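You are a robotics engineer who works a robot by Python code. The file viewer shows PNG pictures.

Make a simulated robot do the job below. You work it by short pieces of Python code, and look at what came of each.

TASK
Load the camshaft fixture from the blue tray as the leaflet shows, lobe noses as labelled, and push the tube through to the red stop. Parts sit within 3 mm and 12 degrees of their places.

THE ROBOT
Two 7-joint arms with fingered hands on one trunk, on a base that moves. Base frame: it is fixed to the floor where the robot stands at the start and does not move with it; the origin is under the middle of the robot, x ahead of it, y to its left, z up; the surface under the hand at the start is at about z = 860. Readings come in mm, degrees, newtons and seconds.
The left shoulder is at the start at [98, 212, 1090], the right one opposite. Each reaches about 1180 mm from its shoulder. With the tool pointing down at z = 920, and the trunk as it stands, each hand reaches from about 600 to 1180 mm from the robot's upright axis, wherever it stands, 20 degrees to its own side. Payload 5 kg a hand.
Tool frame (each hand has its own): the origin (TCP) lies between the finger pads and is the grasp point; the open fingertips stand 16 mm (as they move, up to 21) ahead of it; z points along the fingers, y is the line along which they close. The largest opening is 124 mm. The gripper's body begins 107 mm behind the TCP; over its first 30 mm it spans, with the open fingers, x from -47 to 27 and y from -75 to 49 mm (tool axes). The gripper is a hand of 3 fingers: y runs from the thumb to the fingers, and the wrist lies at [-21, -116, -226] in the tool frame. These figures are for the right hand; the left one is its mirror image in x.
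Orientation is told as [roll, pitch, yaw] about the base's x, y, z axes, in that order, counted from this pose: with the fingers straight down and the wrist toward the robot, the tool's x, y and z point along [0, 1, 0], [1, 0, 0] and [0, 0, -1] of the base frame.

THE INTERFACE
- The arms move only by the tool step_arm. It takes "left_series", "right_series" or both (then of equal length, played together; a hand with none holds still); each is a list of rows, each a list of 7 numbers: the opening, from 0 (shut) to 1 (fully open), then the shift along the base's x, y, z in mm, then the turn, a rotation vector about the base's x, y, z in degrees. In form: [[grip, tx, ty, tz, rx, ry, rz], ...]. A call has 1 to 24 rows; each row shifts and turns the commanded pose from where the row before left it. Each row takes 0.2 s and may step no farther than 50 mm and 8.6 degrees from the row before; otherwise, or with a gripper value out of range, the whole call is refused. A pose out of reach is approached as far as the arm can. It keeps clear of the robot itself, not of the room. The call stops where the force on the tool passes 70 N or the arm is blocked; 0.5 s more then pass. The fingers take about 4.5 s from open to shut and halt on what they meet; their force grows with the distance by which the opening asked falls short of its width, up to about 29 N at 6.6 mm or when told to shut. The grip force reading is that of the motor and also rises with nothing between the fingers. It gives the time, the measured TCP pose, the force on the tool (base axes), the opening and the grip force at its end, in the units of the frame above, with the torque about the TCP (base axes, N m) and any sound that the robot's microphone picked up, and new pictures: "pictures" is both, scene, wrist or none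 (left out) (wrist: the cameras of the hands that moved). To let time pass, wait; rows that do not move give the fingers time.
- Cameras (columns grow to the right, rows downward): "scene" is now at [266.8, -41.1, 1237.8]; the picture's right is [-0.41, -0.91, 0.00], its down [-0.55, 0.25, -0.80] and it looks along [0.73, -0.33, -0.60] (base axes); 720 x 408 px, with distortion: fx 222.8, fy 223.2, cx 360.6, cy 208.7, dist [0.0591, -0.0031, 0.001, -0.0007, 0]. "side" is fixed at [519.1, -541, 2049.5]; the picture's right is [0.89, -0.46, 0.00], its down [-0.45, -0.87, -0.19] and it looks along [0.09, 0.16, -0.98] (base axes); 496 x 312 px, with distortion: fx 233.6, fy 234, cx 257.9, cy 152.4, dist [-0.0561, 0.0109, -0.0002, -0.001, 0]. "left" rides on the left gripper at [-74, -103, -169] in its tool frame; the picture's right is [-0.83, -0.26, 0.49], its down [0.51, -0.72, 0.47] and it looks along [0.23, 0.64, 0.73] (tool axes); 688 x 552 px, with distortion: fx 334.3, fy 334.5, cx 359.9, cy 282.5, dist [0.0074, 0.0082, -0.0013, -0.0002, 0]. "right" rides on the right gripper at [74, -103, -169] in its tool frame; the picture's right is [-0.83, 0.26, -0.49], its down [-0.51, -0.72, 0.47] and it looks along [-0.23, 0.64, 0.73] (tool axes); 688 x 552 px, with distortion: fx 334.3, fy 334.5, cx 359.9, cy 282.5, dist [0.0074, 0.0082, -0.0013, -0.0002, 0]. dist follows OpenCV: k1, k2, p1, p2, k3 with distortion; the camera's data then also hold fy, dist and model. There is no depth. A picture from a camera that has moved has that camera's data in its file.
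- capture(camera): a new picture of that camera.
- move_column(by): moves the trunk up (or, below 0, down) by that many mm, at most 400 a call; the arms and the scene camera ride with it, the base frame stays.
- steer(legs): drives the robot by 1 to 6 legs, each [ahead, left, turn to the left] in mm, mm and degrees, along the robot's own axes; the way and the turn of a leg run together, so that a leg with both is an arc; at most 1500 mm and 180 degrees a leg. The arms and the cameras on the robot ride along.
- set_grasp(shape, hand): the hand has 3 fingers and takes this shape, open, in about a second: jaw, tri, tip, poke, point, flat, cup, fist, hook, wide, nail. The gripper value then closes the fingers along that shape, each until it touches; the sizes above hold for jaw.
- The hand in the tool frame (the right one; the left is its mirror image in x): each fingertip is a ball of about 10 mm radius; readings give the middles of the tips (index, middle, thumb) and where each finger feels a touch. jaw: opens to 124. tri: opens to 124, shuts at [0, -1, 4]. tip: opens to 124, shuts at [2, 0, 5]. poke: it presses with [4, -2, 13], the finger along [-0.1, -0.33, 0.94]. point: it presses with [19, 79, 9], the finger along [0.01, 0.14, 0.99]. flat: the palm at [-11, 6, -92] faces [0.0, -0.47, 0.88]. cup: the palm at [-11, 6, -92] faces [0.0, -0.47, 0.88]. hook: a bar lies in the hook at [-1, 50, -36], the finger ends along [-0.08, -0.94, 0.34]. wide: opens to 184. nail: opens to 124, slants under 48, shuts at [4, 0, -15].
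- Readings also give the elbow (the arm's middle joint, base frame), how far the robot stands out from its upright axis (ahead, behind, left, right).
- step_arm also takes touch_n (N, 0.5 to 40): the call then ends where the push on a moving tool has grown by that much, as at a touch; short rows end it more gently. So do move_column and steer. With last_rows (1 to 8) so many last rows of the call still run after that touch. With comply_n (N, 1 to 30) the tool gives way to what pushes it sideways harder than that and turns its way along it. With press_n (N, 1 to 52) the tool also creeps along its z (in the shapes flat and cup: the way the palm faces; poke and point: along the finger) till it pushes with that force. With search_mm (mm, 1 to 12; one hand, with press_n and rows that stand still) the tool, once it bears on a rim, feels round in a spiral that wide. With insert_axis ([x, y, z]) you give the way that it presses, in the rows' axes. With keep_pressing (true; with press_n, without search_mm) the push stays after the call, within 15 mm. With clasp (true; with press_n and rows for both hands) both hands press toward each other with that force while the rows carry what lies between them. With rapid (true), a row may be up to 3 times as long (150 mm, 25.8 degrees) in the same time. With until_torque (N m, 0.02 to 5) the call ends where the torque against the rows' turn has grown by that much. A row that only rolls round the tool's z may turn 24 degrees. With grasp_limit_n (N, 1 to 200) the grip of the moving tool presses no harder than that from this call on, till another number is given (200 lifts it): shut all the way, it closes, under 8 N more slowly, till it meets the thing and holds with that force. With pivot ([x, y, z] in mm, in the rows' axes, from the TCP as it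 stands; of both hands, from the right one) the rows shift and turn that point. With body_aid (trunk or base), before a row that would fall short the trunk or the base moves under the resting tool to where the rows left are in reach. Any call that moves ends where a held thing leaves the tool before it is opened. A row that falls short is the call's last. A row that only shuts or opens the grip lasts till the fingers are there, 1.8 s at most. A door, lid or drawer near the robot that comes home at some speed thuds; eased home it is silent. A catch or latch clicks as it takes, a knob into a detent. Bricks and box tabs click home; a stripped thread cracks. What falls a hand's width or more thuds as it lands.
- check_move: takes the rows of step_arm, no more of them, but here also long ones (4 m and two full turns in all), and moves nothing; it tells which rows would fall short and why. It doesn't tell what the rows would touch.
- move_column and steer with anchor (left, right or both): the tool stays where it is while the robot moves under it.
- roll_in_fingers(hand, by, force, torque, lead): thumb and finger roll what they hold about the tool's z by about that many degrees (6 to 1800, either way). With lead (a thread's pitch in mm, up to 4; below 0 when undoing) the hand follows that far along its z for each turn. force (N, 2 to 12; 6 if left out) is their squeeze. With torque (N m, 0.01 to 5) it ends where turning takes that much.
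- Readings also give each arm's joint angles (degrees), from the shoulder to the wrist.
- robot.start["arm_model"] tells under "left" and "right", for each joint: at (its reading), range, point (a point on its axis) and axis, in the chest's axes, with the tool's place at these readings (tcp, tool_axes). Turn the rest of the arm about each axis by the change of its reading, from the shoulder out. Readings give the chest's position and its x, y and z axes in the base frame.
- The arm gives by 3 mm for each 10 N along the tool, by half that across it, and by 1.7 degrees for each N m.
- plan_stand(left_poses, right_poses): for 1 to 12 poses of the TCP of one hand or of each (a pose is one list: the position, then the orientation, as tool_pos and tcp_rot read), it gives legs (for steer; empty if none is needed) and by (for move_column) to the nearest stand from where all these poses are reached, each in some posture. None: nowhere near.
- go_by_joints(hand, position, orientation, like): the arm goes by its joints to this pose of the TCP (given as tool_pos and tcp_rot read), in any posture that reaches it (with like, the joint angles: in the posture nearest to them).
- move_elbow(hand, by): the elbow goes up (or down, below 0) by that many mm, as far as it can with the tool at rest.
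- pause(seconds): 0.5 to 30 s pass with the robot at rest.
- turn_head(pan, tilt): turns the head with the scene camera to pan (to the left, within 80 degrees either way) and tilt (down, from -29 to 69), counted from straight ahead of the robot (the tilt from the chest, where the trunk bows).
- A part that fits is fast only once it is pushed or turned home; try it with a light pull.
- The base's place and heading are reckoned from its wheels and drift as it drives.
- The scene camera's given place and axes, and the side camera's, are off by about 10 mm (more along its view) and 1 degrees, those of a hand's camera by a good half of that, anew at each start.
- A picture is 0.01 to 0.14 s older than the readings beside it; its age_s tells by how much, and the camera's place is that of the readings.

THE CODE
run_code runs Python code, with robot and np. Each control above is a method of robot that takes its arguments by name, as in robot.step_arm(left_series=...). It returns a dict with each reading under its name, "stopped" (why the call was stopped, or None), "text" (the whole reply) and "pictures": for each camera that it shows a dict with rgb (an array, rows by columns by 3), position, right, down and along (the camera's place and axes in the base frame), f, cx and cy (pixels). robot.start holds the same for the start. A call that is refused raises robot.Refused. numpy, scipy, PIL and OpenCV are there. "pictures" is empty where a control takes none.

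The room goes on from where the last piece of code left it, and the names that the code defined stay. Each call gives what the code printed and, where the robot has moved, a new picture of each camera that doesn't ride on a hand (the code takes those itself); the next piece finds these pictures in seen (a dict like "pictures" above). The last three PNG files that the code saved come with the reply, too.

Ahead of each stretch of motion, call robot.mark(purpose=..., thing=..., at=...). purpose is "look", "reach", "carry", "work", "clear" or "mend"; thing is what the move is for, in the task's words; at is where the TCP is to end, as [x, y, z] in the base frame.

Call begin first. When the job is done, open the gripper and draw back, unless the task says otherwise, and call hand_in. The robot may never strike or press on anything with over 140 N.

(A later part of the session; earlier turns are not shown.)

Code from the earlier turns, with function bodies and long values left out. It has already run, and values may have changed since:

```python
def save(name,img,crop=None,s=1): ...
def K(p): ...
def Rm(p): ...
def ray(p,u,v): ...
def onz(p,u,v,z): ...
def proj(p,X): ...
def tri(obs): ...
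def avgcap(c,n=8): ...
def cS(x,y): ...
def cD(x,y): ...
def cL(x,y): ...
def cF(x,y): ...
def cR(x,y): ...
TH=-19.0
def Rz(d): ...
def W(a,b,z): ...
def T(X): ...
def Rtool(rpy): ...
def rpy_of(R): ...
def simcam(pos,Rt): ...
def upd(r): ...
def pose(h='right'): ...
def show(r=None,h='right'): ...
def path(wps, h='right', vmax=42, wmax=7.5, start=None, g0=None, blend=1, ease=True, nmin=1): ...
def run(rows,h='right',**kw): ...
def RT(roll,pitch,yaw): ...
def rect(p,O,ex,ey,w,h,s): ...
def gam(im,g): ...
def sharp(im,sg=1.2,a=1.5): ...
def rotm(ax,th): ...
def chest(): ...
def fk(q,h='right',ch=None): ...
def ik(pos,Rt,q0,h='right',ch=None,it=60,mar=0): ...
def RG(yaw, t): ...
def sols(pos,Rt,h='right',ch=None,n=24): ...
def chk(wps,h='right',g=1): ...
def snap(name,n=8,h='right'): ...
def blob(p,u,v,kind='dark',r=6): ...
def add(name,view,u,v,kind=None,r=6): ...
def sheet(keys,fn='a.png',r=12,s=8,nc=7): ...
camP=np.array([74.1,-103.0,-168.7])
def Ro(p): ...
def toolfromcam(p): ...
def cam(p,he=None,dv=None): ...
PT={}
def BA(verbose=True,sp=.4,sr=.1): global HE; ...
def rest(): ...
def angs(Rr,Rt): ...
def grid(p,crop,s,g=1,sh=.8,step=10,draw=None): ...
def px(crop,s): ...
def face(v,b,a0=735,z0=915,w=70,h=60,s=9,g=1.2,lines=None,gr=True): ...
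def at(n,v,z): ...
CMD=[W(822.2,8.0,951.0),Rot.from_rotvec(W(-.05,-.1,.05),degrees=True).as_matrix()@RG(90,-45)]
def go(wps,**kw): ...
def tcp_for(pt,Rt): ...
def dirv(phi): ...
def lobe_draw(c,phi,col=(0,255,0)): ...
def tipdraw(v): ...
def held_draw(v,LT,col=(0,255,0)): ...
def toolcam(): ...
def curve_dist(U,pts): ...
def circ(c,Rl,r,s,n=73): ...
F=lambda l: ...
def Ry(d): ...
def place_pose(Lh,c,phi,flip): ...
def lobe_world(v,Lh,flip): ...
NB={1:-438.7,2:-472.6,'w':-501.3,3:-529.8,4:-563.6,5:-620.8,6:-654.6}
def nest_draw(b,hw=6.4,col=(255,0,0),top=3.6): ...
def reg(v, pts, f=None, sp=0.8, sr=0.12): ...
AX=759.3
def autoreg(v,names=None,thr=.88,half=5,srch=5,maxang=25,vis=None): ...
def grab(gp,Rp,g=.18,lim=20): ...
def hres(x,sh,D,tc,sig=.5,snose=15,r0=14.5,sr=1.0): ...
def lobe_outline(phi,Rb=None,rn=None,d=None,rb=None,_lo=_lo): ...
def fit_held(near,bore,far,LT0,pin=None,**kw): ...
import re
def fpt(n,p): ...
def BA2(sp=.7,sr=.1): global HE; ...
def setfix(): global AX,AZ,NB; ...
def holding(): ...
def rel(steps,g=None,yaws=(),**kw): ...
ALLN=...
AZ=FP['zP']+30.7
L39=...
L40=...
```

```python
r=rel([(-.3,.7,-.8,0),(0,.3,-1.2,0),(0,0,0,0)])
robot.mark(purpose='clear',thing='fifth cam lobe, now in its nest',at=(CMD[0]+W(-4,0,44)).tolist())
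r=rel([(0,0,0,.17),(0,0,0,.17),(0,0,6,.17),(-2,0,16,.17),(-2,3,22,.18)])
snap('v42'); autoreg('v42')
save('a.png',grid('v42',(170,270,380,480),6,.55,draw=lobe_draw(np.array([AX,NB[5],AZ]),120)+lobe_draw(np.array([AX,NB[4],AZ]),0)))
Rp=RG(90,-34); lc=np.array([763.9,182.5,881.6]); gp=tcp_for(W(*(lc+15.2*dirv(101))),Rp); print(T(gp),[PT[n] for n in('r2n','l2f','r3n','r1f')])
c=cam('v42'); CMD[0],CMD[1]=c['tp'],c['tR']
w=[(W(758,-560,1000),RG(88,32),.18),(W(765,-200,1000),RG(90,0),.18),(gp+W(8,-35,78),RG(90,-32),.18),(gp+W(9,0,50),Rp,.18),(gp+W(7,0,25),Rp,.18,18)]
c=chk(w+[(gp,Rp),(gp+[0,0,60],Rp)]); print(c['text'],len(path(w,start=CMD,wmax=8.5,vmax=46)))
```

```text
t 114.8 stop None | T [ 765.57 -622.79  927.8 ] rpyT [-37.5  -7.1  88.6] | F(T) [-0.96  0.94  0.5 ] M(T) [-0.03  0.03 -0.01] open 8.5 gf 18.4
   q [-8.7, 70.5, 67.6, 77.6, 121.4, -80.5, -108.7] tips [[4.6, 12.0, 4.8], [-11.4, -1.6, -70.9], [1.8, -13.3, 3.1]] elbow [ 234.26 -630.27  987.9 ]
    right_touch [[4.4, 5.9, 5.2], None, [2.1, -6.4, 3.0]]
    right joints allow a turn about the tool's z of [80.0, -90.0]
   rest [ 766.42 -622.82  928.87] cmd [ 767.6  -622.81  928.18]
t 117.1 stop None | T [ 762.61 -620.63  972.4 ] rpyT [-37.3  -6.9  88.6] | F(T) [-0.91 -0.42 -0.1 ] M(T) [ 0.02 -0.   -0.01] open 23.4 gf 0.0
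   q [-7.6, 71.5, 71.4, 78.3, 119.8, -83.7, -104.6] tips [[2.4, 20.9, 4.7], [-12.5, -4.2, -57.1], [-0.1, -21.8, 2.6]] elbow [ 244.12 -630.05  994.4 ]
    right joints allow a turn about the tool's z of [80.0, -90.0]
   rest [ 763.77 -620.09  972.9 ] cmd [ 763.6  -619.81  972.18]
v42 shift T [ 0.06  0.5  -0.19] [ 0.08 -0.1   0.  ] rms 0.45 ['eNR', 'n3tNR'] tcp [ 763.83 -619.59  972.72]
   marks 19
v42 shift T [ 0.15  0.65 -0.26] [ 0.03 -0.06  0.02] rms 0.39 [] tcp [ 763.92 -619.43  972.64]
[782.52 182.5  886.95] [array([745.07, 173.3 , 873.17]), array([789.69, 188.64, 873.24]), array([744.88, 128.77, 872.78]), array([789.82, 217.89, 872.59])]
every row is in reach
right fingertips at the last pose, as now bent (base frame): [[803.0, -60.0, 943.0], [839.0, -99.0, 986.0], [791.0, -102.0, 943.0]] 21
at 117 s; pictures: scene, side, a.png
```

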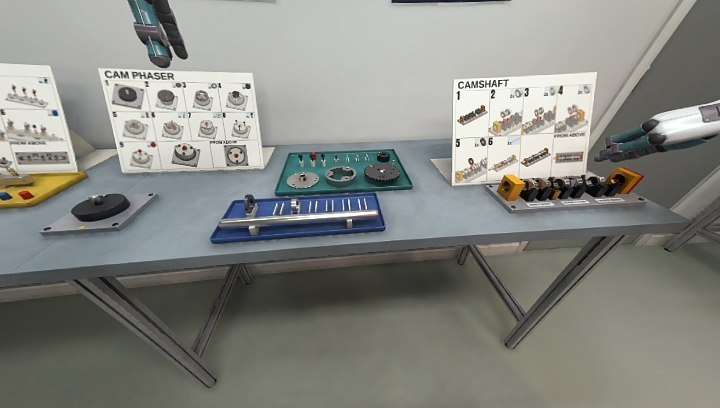

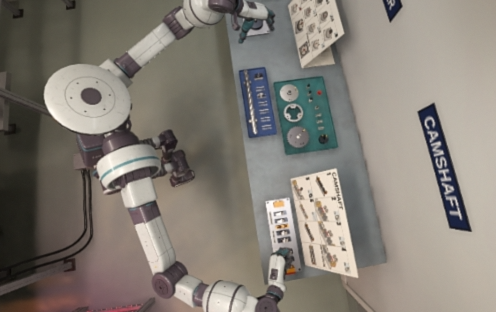

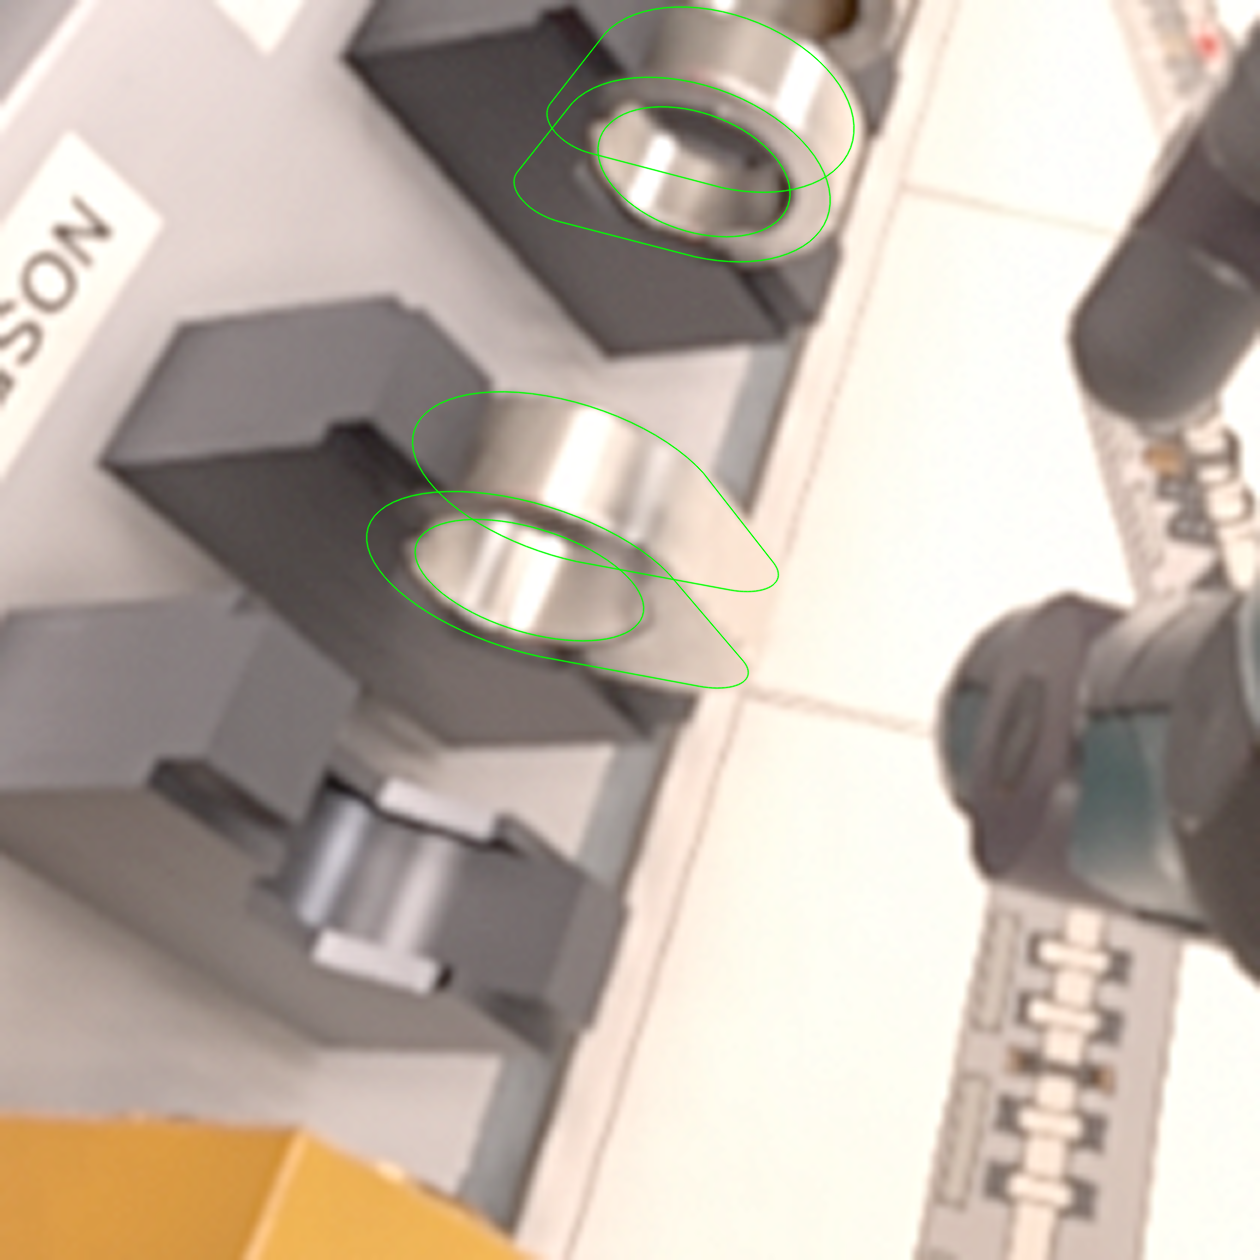

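```python
lc=np.array([763.7,181.6,882.0]); gp=tcp_for(W(*(lc+15.2*dirv(101))),Rp)
w=[(W(758,-560,1000),RG(88,32),.18),(W(765,-200,1000),RG(90,0),.18),(gp+W(8,-35,78),RG(90,-32),.18),(gp+W(9,0,50),Rp,.18),(gp+W(7,0,25),Rp,.18,18)]
robot.mark(purpose='reach',thing='sixth cam lobe on the blue tray',at=gp.tolist())
r=go(w,wmax=8.5,vmax=46,hold=1); snap('v43'); autoreg('v43',thr=.8,maxang=35)
save('a.png',grid('v43',(200,200,430,520),4,1.))
save('b.png',grid('v43',(250,300,410,470),6,1.,draw=lobe_draw(lc,60)+[(W(*PT[n]),(255,0,0)) for n in PT if re.fullmatch('[rl][123][nf]',n)]))
```

```text
t 122.0 stop None | T [789.67 182.01 909.2 ] rpyT [34.2  0.1 89.8] | F(T) [-0.26  0.44  0.  ] M(T) [0.   0.   0.04] open 23.4 gf 0.0
   q [-49.0, 146.0, 79.9, 67.3, 145.2, -75.3, -35.3] tips [[2.4, 20.9, 4.7], [-12.5, -4.2, -57.1], [-0.1, -21.8, 2.6]] elbow [ 634.02 -257.94 1118.5 ]
    right joints allow a turn about the tool's z of [80.0, 0.0]
   rest [789.59 181.05 910.55] err [ 0.26 -0.55 -1.79] [ 0.1   0.11 -0.01]
v43 shift T [-0.17  1.03 -1.6 ] [-0.06 -0.01 -0.01] rms 0.52 [] tcp [789.42 182.08 908.95]
   marks 5
at 122 s; pictures: scene, side, a.png, b.png
```

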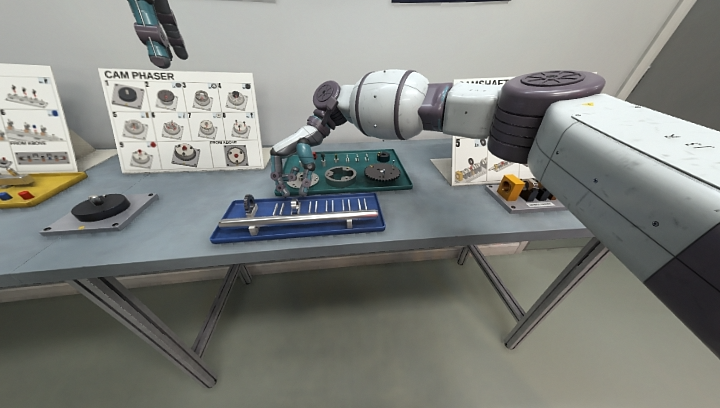

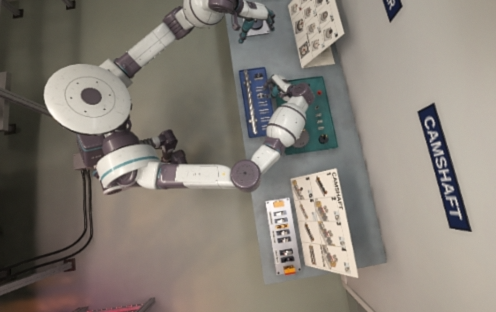

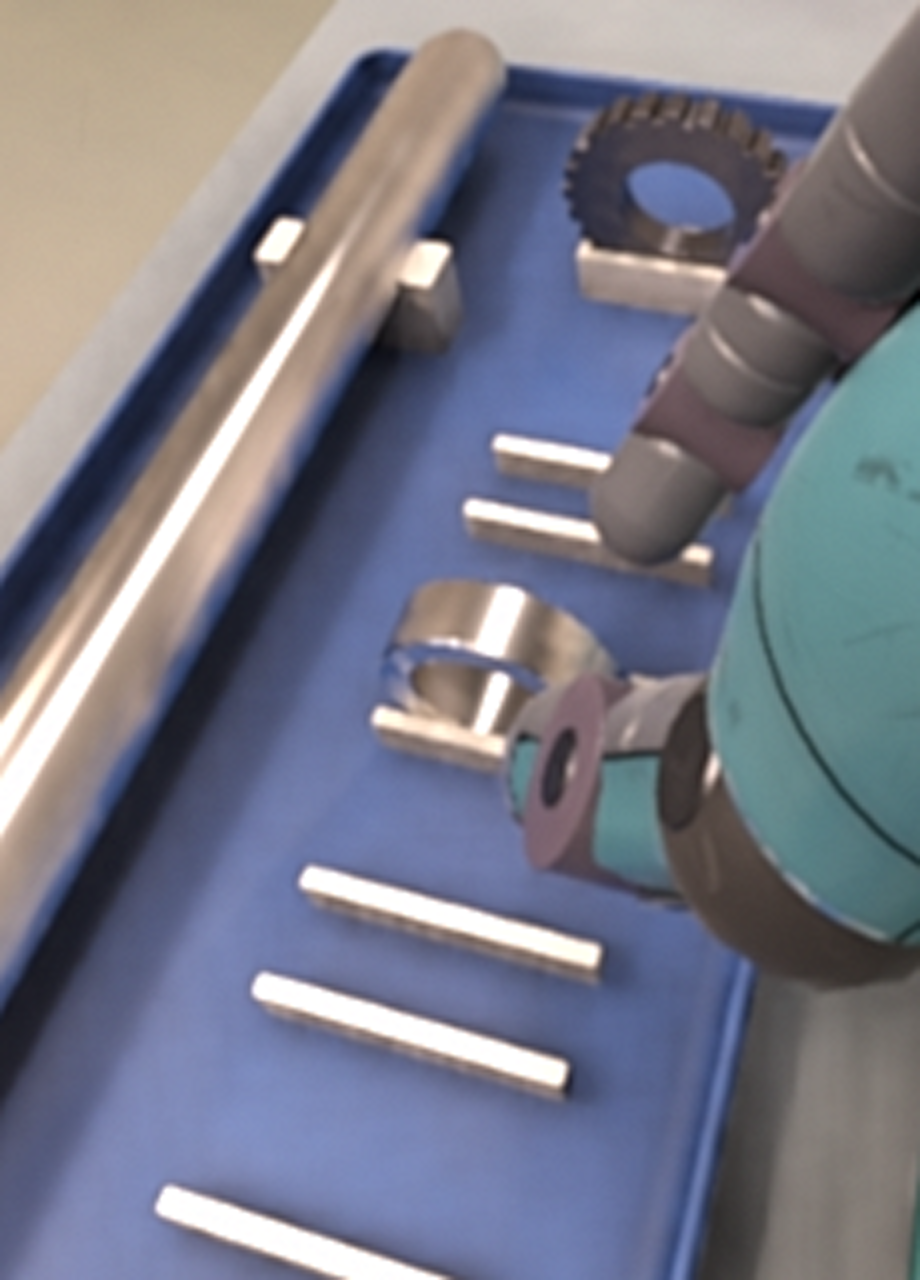

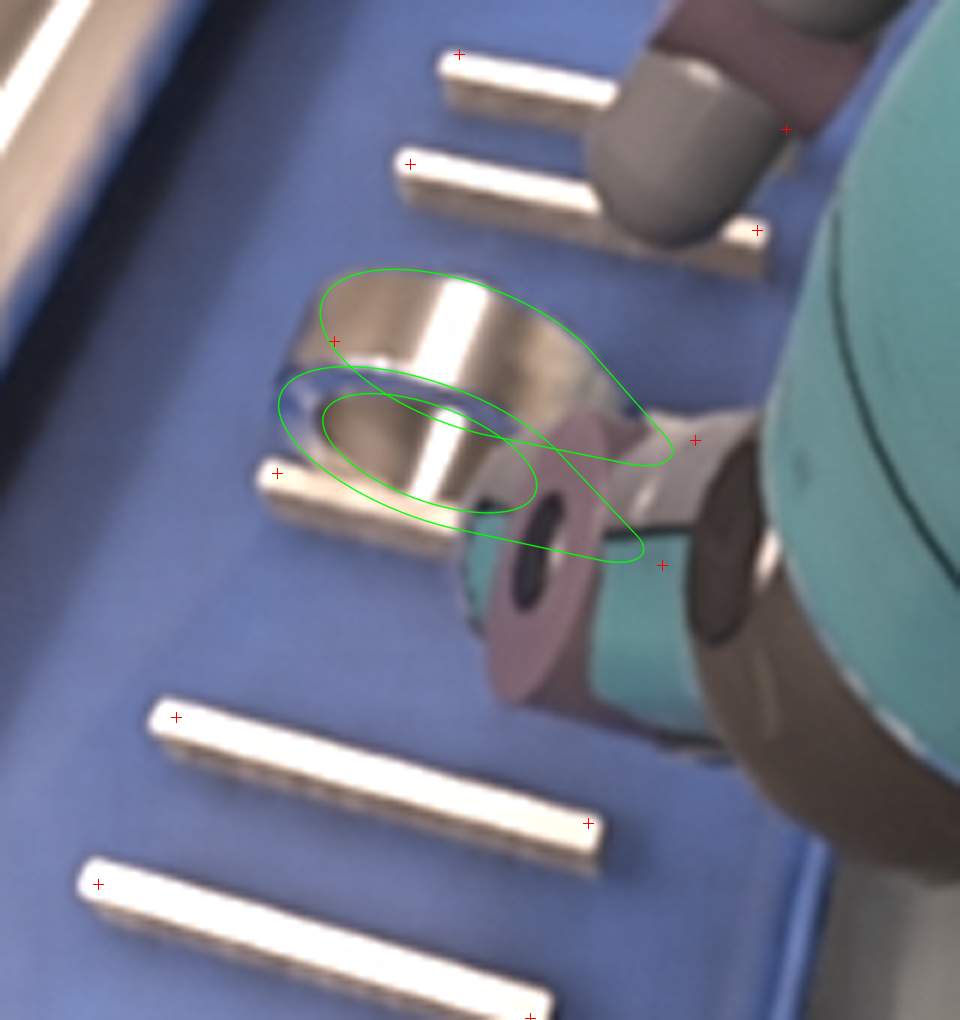

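```python
lc=np.array([763.4,181.6,882.0]); gp=tcp_for(W(*(lc+15.2*dirv(101))),Rp)
c=cam('v43'); CMD[0],CMD[1]=c['tp']+W(0,-.2,.8),c['tR']
r=grab(gp,Rp,lim=18); snap('v44')
save('a.png',grid('v44',(270,280,410,430),5,.9,draw=lobe_draw(lc,60)))
c=cam('v44'); LT=(c['tR'].T@(W(*lc)-c['tp']), c['tR'].T@Rz(TH)@Ry(-60)); print(LT[0])
if holding():
    robot.mark(purpose='carry',thing='sixth cam lobe to the other NOSES BACK nest',at=W(AX,NB[6],AZ+20).tolist())
    r=go([(gp+W(0,0,12),Rp,0,8),(gp+W(0,0,50),Rp,0,22),(W(770,130,980),RG(90,-24),0),(W(755,-240,1000),RG(88,18),0)],wmax=8,vmax=46); snap('v45')
    save('b.png',grid('v45',(285,305,415,415),9,1.0))
    save('c.png',grid('v45',(285,305,415,415),6,1.0,draw=held_draw('v45',LT)))
```

```text
t 124.9 stop None | T [779.97 180.68 887.8 ] rpyT [34.2  0.1 89.8] | F(T) [-0.45  0.38  0.4 ] M(T) [ 0.01  0.   -0.03] open 10.1 gf 18.5
   q [-50.1, 145.3, 79.5, 69.2, 144.7, -73.3, -35.7] tips [[2.8, 12.4, 4.6], [-13.0, -4.5, -67.9], [0.1, -14.6, 2.3]] elbow [ 633.44 -263.63 1109.6 ]
    left_mean force [0.07, -0.05, -0.01]
    right_mean force [0.15, 0.37, -0.06]
    right_touch [[3.3, 5.2, 5.2], None, [0.2, -5.9, 3.1]]
    right joints allow a turn about the tool's z of [80.0, 0.0]
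[11.86  0.59 15.58]
t 128.2 stop None | T [ 752.66 -240.67 1001.7 ] rpyT [-17.7  -0.6  88.1] | F(T) [-0.41 -0.04 -0.6 ] M(T) [ 0.01  0.   -0.04] open 9.4 gf 18.0
   q [-25.7, 90.6, 78.1, 110.3, 113.9, -68.0, -54.4] tips [[2.8, 12.4, 4.6], [-12.4, -1.5, -70.4], [-0.1, -13.5, 3.1]] elbow [ 353.53 -609.3  1101.2 ]
    right_touch [[2.2, 4.5, 3.6], None, [0.4, -6.8, 2.7]]
    right joints allow a turn about the tool's z of [190.0, -140.0]
   rest [ 754.39 -240.87 1000.43] err [-0.61 -0.87  0.43] [ 0.01  0.15 -0.02]
at 128 s; pictures: scene, side, a.png, b.png, c.png
```

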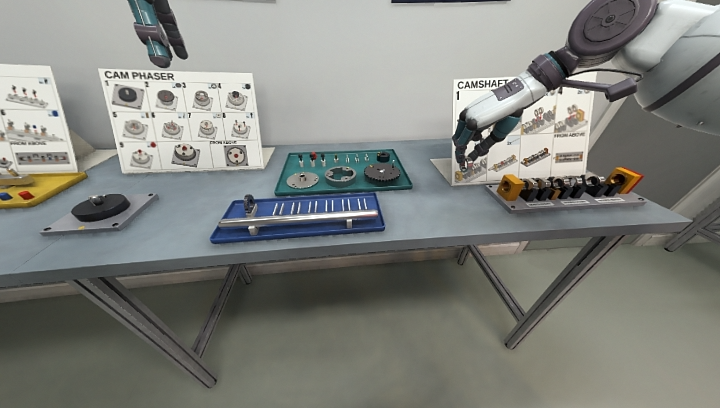

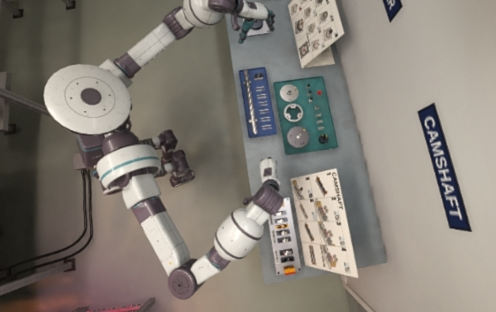

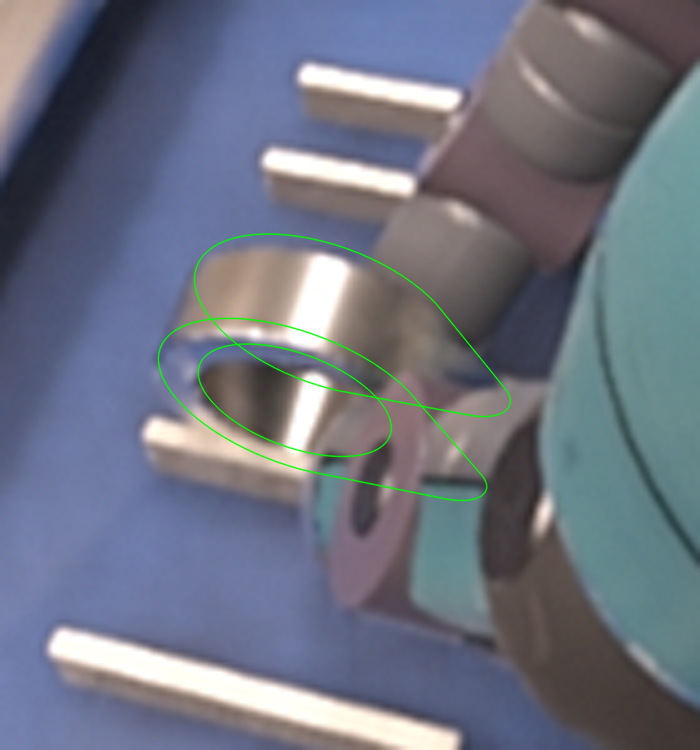

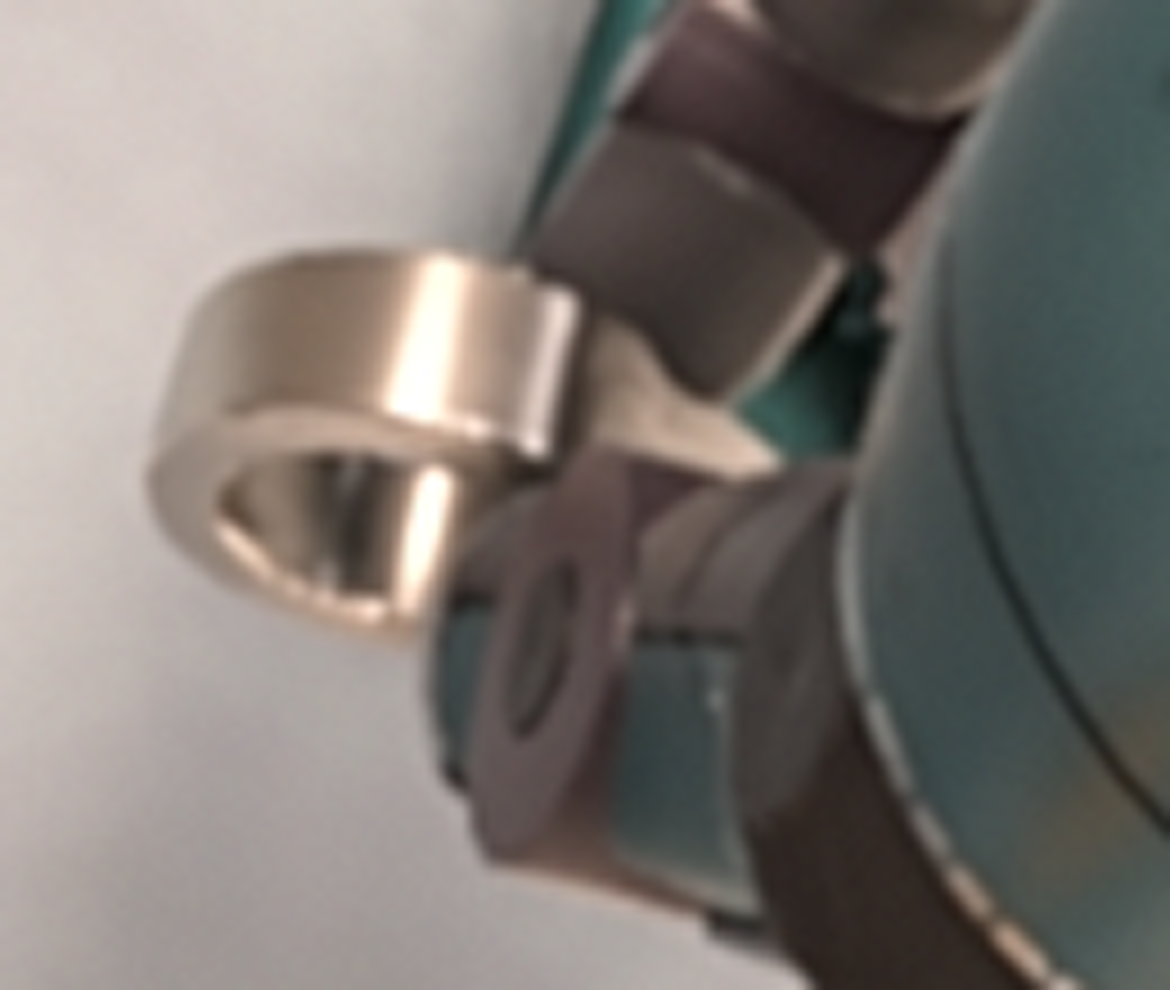

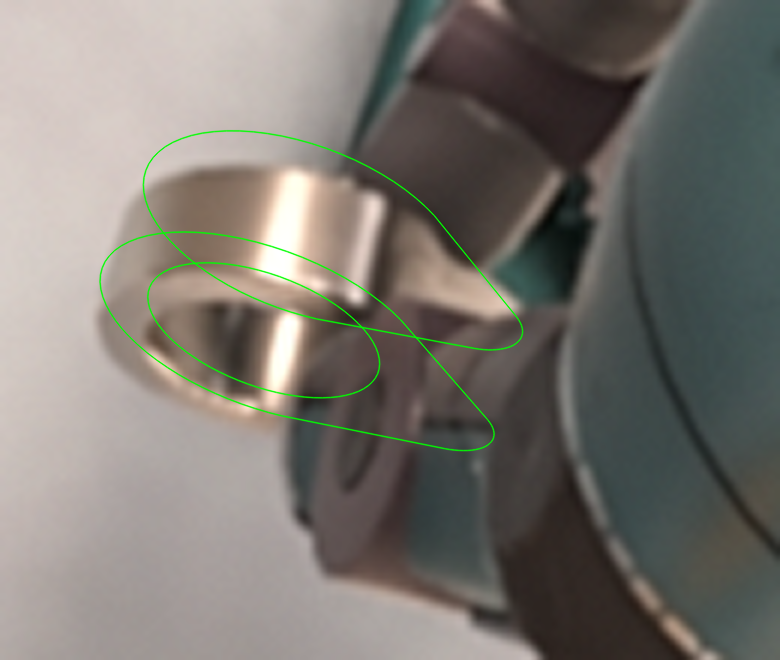

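```python
f=px((285,305),9)
L45=fit_held(F([(146,485),(170,452),(230,418),(310,407),(400,420),(490,450),(170,535),(230,590),(310,625),(395,645)]),F([(215,505),(245,468),(320,452),(410,464),(245,565),(310,603),(385,622)]),F([(205,298),(270,260),(360,247),(460,257),(560,290),(635,332),(735,415),(778,455)]),LT,np.array([1.4,-1.0,3.5]),r0=15.3,sr=1.)
lobe_world('v45',L45,False)
hp,hR=place_pose(L45,(AX,NB[6],AZ+19),118,False); print(T(hp),rpy_of(Rz(-TH)@hR),'cam',T(hp+hR@camP))
w=[(hp+W(0,18,58),hR,0),(hp+W(0,0,38),hR,0,22),(hp,hR,0,14)]
c=chk(w+[(hp-[0,0,20],hR)],g=0); print(c['text'])
if 'every row is in reach' in c['text']:
    CMD[0]=CMD[0]+W(-1,-.6,.8)
    r=go(w,hold=2); snap('v46'); autoreg('v46',thr=.85,maxang=30)
    lobe_world('v46',L45,False)
    save('a.png',grid('v46',(260,305,415,425),9,.6))
    save('b.png',grid('v46',(180,270,410,520),5,.55,draw=held_draw('v46',L45)+[(W(*PT[n]),(0,255,255)) for n in ALLN if n[-2]=='N']))
```

```text
centre [11.43 -2.67 14.44] axis [0.12 0.99 0.03] x [-0.43 -3.26 -1.14  1.5  -6.78  7.02] 
 sd [0.3  0.43 0.85 0.55 0.91 2.48] rms 0.4260641726229867 pinch r,phi 14.933284885449124 36.05564375485029 0.14664120871798472
lobe centre [ 747.85 -243.14  983.16] axis [-0.07  1.   -0.05] yaw,tilt [ 4.15 -3.02] phi 118.97256964974584
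[ 765.89 -654.01  942.29] [-16.63  -3.53  83.85] cam [ 635.36 -752.03 1076.12]
every row is in reach
right fingertips at the last pose, as now bent (base frame): [[516.0, -856.0, 917.0], [502.0, -871.0, 993.0], [507.0, -881.0, 918.0]]
t 131.7 stop None | T [ 765.75 -654.03  941.8 ] rpyT [-16.3  -3.3  83.8] | F(T) [-0.13  0.69 -0.1 ] M(T) [-0.01  0.03  0.  ] open 9.7 gf 17.4
   q [-24.5, 83.0, 76.2, 63.0, 122.1, -92.3, -98.9] tips [[2.8, 12.4, 4.6], [-12.4, -1.5, -70.4], [-0.1, -13.5, 3.1]] elbow [ 302.19 -626.98 1067.7 ]
    left_mean force [-0.13, 0.44, -0.04]
    right_mean force [0.36, 0.01, -0.64]
    right_touch [[1.8, 4.6, 5.0], None, [1.9, -6.0, 3.2]]
    right joints allow a turn about the tool's z of [220.0, -50.0]
   rest [ 767.3  -653.45  941.52] err [ 1.4   0.56 -0.77] [-0.16  0.17 -0.01]
v46 shift T [-0.17 -1.05  0.41] [-0.07 -0.05  0.03] rms 1.65 ['n4tFL', 'n4tFR', 'n5bNL', 'n2bNR', 'n4cFR', 'n5tNL', 'n6bNL', 'n5tNR', 'n5cNL', 'n5cNR', 'n6cNL'] tcp [ 767.12 -654.5   941.92]
   marks 11
v46 shift T [ 0.12 -0.97  0.2 ] [-0.03 -0.03  0.02] rms 0.45 ['n4tNR'] tcp [ 767.41 -654.41  941.72]
lobe centre [ 760.42 -655.34  924.5 ] axis [-0.  1. -0.] yaw,tilt [ 0.01 -0.17] phi 117.87373013369326
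at 132 s; pictures: scene, side, a.png, b.png
```

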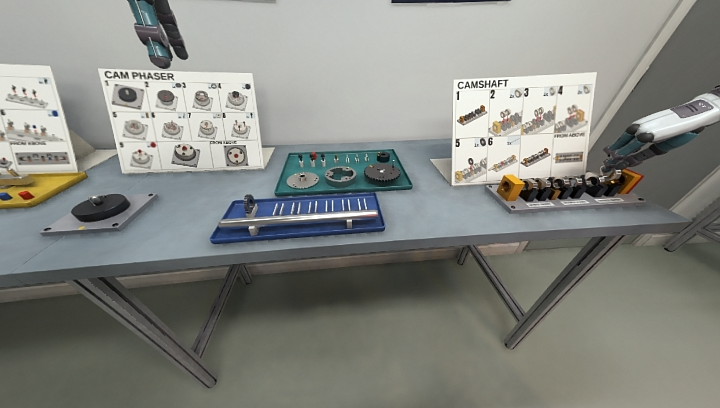

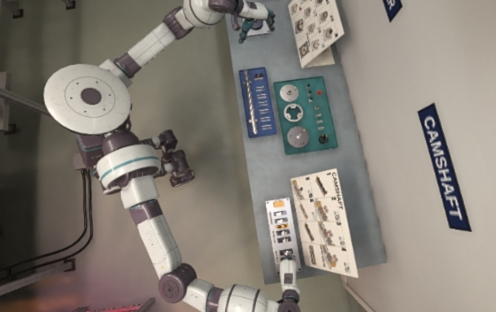

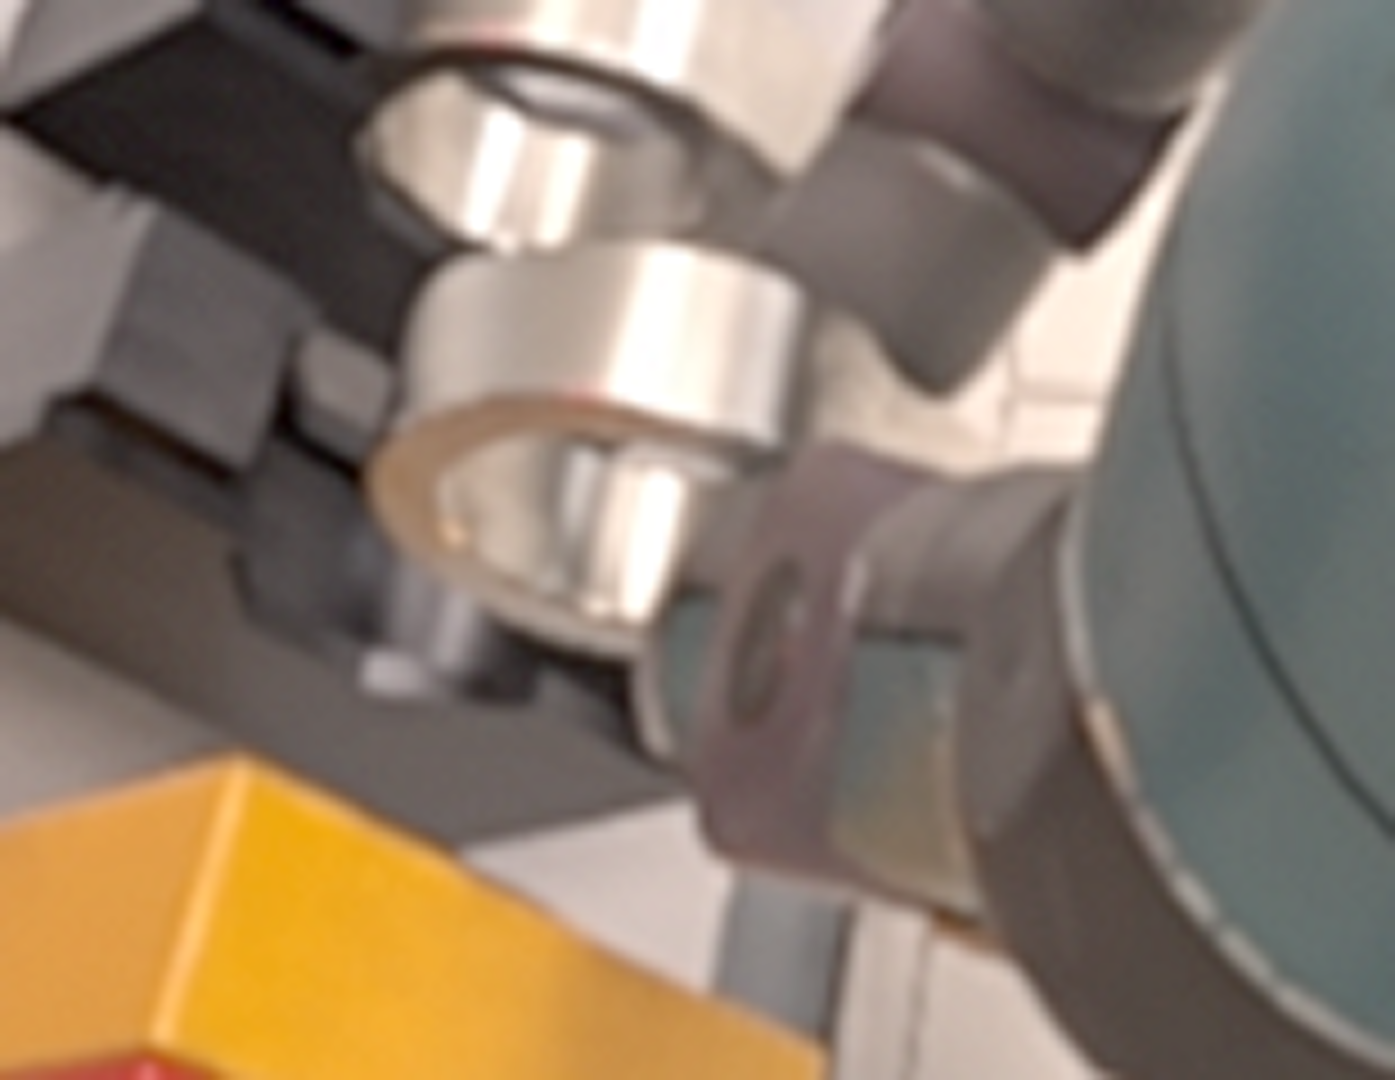

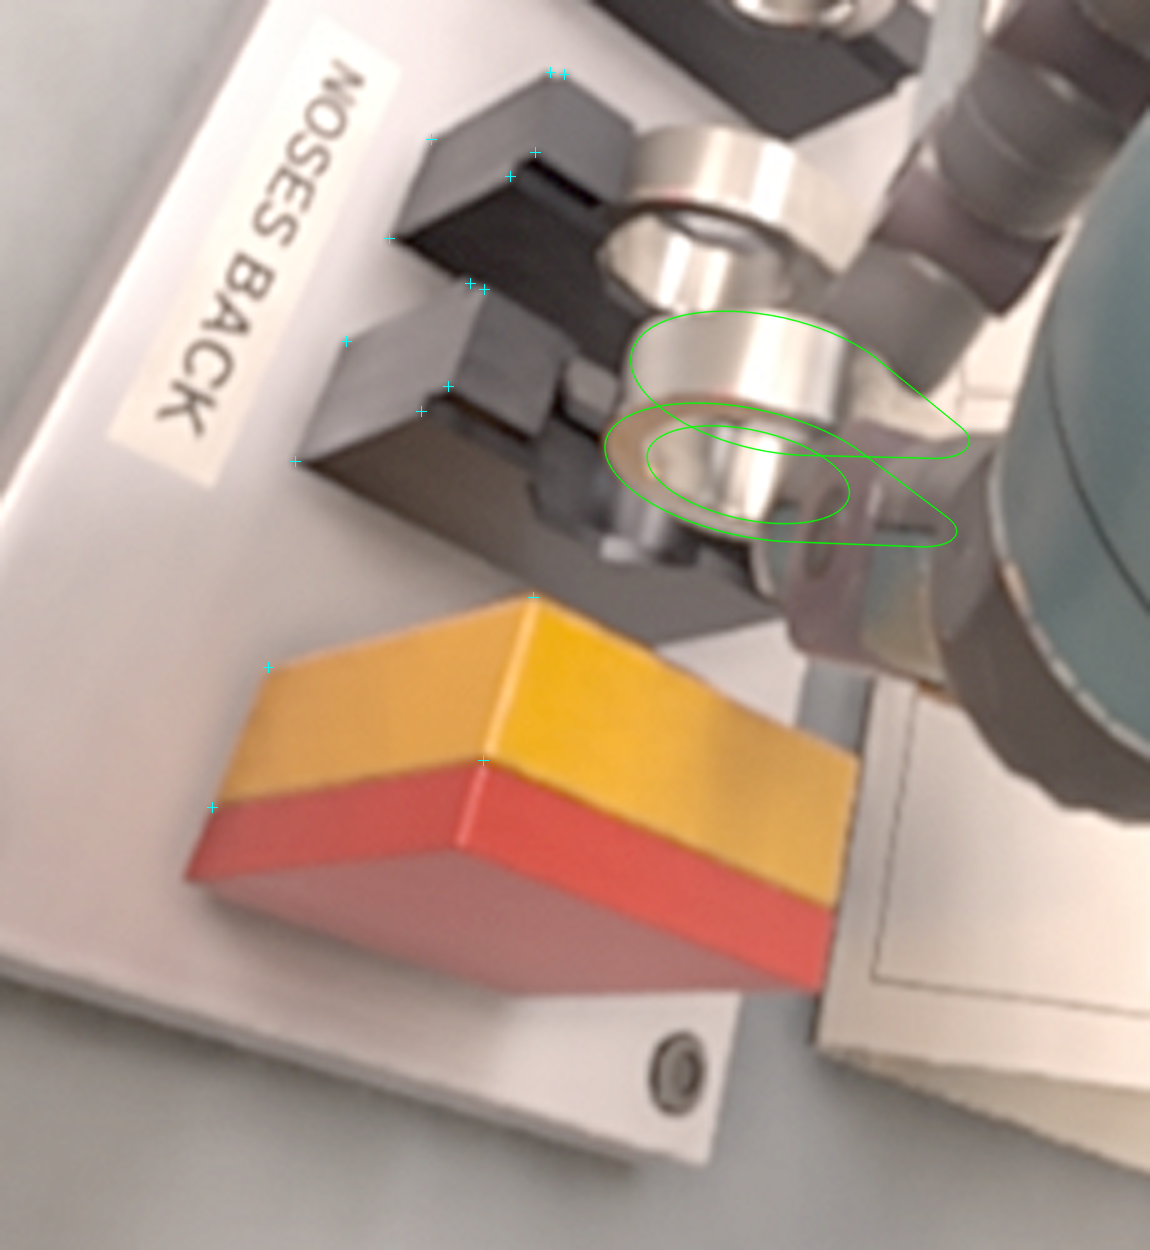

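```python
f=px((260,305),9)
L46=fit_held(F([(366,482),(392,445),(450,412),(530,397),(620,408),(710,438),(390,532),(450,585),(530,632),(615,657)]),F([(435,495),(465,458),(540,437),(630,447),(470,560),(540,603),(610,622)]),F([(425,292),(490,255),(600,240),(690,246),(780,278),(865,328),(985,428)]),L45,np.array([1.6,-.9,3.8]),r0=15.1,sr=.8)
ce=lobe_world('v46',L46,False); Rw=Rz(-TH)@cam('v46')['tR']@L46[1]; yw=np.degrees(-Rw[0,1])
da,db=np.clip([AX-ce[0],NB[6]-ce[1]],-2,2); print(da,db,yw)
r=rel([(da/2,db/2,-1.5),(da/2,db/2,-2),(0,0,-2)]+[(0,0,-1.3)]*7+[(0,0,0)]*2,yaws=(-yw/3,-yw/3),touch_n=3.5)
snap('v47'); autoreg('v47'); lobe_world('v47',L46,False)
save('a.png',grid('v47',(210,270,420,470),6,.55))
```

```text
centre [11.8  -2.72 14.24] axis [0.1  0.99 0.06] x [ 0.37 -0.05 -0.2   1.92  0.94  3.75] 
 sd [0.3  0.41 0.86 0.62 1.02 2.9 ] rms 0.4418387938899007 pinch r,phi 14.705208785852175 30.746317193788595 0.10425338808761735
lobe centre [ 760.01 -655.35  924.58] axis [ 0.02  1.   -0.03] yaw,tilt [-1.43 -1.73] phi 121.37697319594227
-1.069350421809304 0.46606041197389914 -1.4290593519006018
t 134.3 stop None | T [ 764.24 -654.87  928.5 ] rpyT [-16.4  -3.6  84.6] | F(T) [-0.13  0.06 -1.2 ] M(T) [ 0.01  0.03 -0.01] open 9.7 gf 17.9
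   q [-24.7, 82.7, 74.6, 63.0, 123.2, -91.5, -100.5] tips [[2.8, 12.4, 4.6], [-12.4, -1.5, -70.4], [-0.1, -13.5, 3.1]] elbow [ 297.39 -625.03 1068.6 ]
    left_mean force [-0.24, 0.17, 0.1]
    right_mean force [0.05, 0.14, -0.35]
    right_touch [[1.9, 4.7, 3.5], None, [0.3, -5.6, 4.0]]
    right joints allow a turn about the tool's z of [220.0, -80.0]
   rest [ 766.59 -654.32  928.97] cmd [ 764.83 -653.54  927.69]
v47 shift T [-1.19 -0.14 -0.57] [-0.07 -0.04  0.01] rms 1.33 ['n5bNL', 'n2bNR', 'n4tNR', 'n5tNL', 'n5tNR', 'n5cNL', 'n6cNL'] tcp [ 765.4  -654.46  928.4 ]
   marks 10
v47 shift T [-0.86 -0.01 -0.72] [-0.04 -0.01  0.01] rms 0.35 [] tcp [ 765.73 -654.32  928.25]
lobe centre [ 758.35 -655.29  911.1 ] axis [ 0.01  1.   -0.03] yaw,tilt [-0.69 -1.51] phi 121.42148672879897
at 134 s; pictures: scene, side, a.png
```

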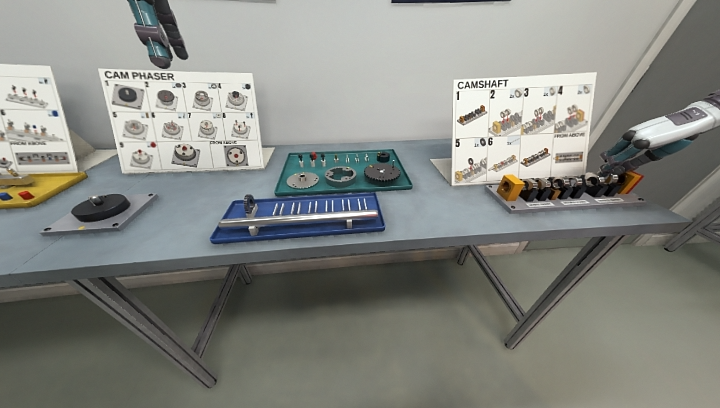

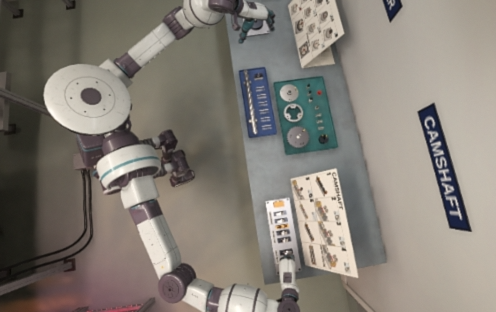

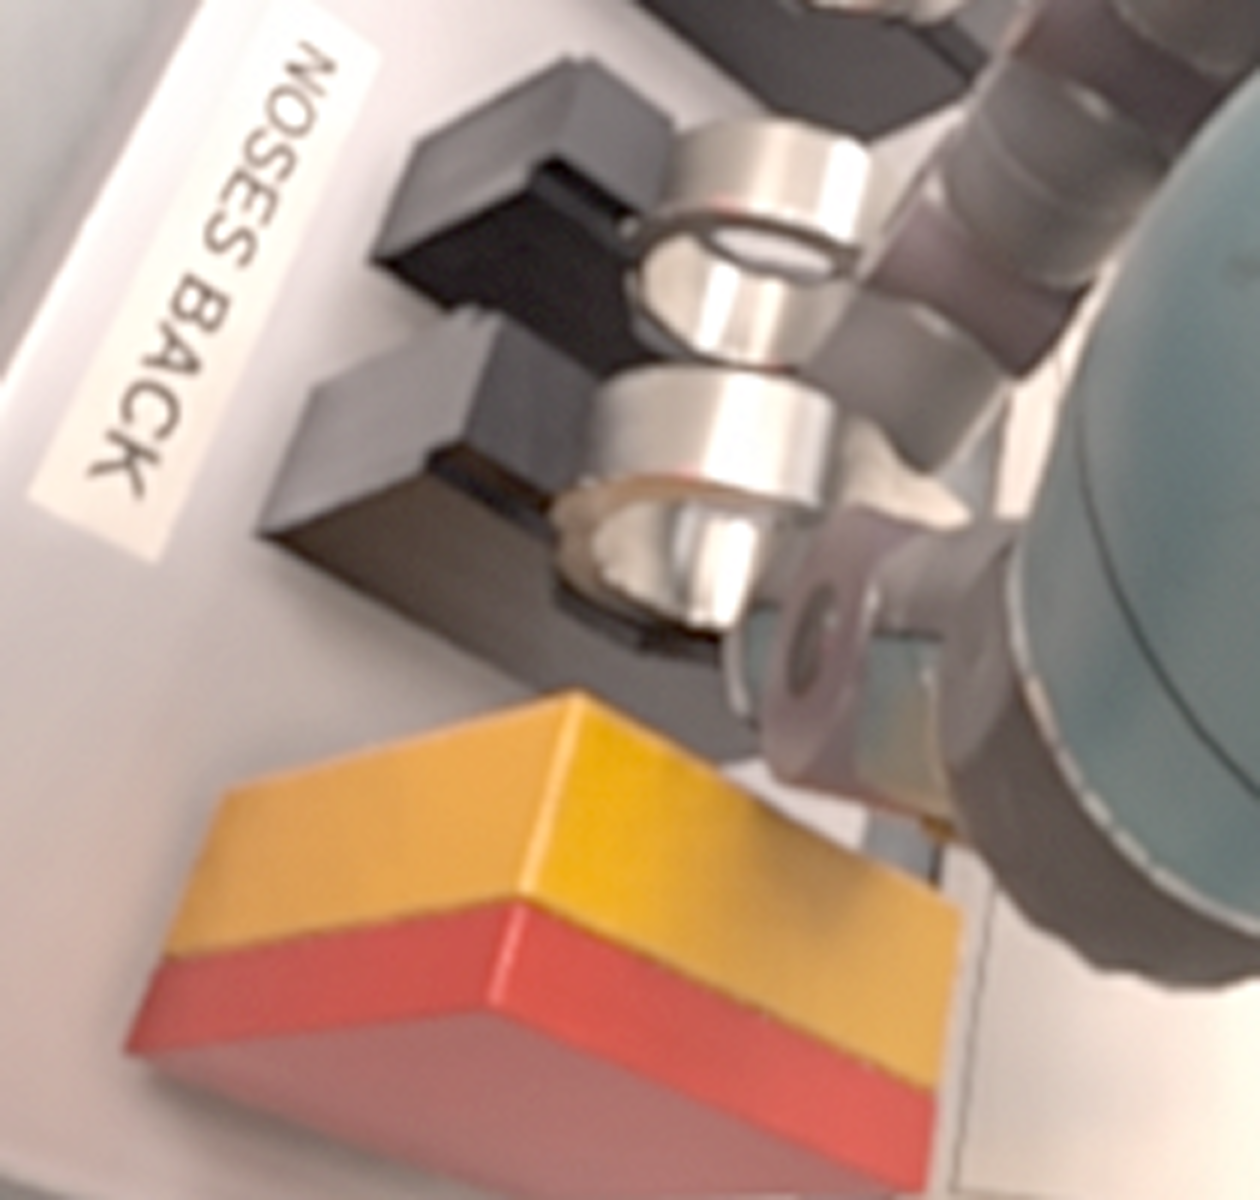

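```python
r=rel([(.4,.2,-1.4,0),(0,0,0,0)])
robot.mark(purpose='clear',thing='sixth cam lobe, now in its nest',at=(CMD[0]+W(0,0,44)).tolist())
r=rel([(0,0,0,.11),(0,0,0,.11),(0,0,6,.11),(0,0,16,.11),(-1,3,22,.15)])
snap('v48'); autoreg('v48')
save('a.png',grid('v48',(170,270,380,480),6,.55,draw=lobe_draw(np.array([AX,NB[5],AZ]),120)+lobe_draw(np.array([AX,NB[6],AZ]),120)))
O=W(996,-288,1135); ey=W(838,-288,876)-O; hh=np.linalg.norm(ey); ey/=hh; ex=W(0,-1,0); ims=[]
for v in ['v2','v3','v25','v45']:
    q=cam(v); q['rgb']=sharp(gam(q['rgb'],1.2),1,.8); ims.append(rect(q,O+ey*165,ex,ey,115,130,6))
save('b.png',np.vstack([np.hstack(ims[:2]),np.hstack(ims[2:])]))
save('c.png',np.vstack([np.hstack([face(v,288.5,735,925,70,65,9,.7) for v in vs]) for vs in(('v43','v36'),('v22','v15'))]))
```

```text
t 134.8 stop None | T [ 764.07 -653.76  927.  ] rpyT [-16.4  -3.6  84.6] | F(T) [-1.17  0.02  0.2 ] M(T) [-0.04 -0.01  0.01] open 10.0 gf 18.0
   q [-24.7, 82.6, 74.5, 63.1, 123.2, -91.5, -100.6] tips [[2.8, 12.4, 4.6], [-12.4, -1.5, -70.4], [-0.1, -13.5, 3.1]] elbow [ 301.41 -628.09 1067.9 ]
    right_touch [[1.9, 5.1, 4.6], None, [1.2, -6.2, 2.8]]
    right joints allow a turn about the tool's z of [220.0, -80.0]
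   rest [ 766.87 -653.8   928.15] cmd [ 765.23 -653.34  926.29]
t 136.5 stop None | T [ 761.79 -649.89  970.6 ] rpyT [-16.4  -3.6  84.6] | F(T) [ 0.32 -0.63 -0.2 ] M(T) [0.04 0.01 0.  ] open 19.0 gf 0.1
   q [-23.5, 83.5, 78.4, 63.0, 121.1, -95.0, -97.4] tips [[1.7, 18.8, 5.3], [-12.4, -2.9, -64.7], [0.3, -19.5, 2.9]] elbow [ 303.63 -625.95 1076.6 ]
    right joints allow a turn about the tool's z of [210.0, -40.0]
   rest [ 763.53 -650.23  970.32] cmd [ 764.23 -650.34  970.29]
v48 shift T [-0.6  -1.04  0.54] [-0.1  -0.3  -0.12] rms 1.33 ['n5bNL', 'n2bNR', 'n4cFR', 'n5tNL', 'n6tFR', 'n5tNR', 'n5cNL', 'n6tNL', 'n6bFR'] tcp [ 762.93 -651.27  970.87]
   marks 16
v48 shift T [ 0.1  -0.78  0.28] [-0.03 -0.07 -0.09] rms 0.41 [] tcp [ 763.63 -651.01  970.6 ]
at 136 s; pictures: scene, side, a.png, b.png, c.png
```

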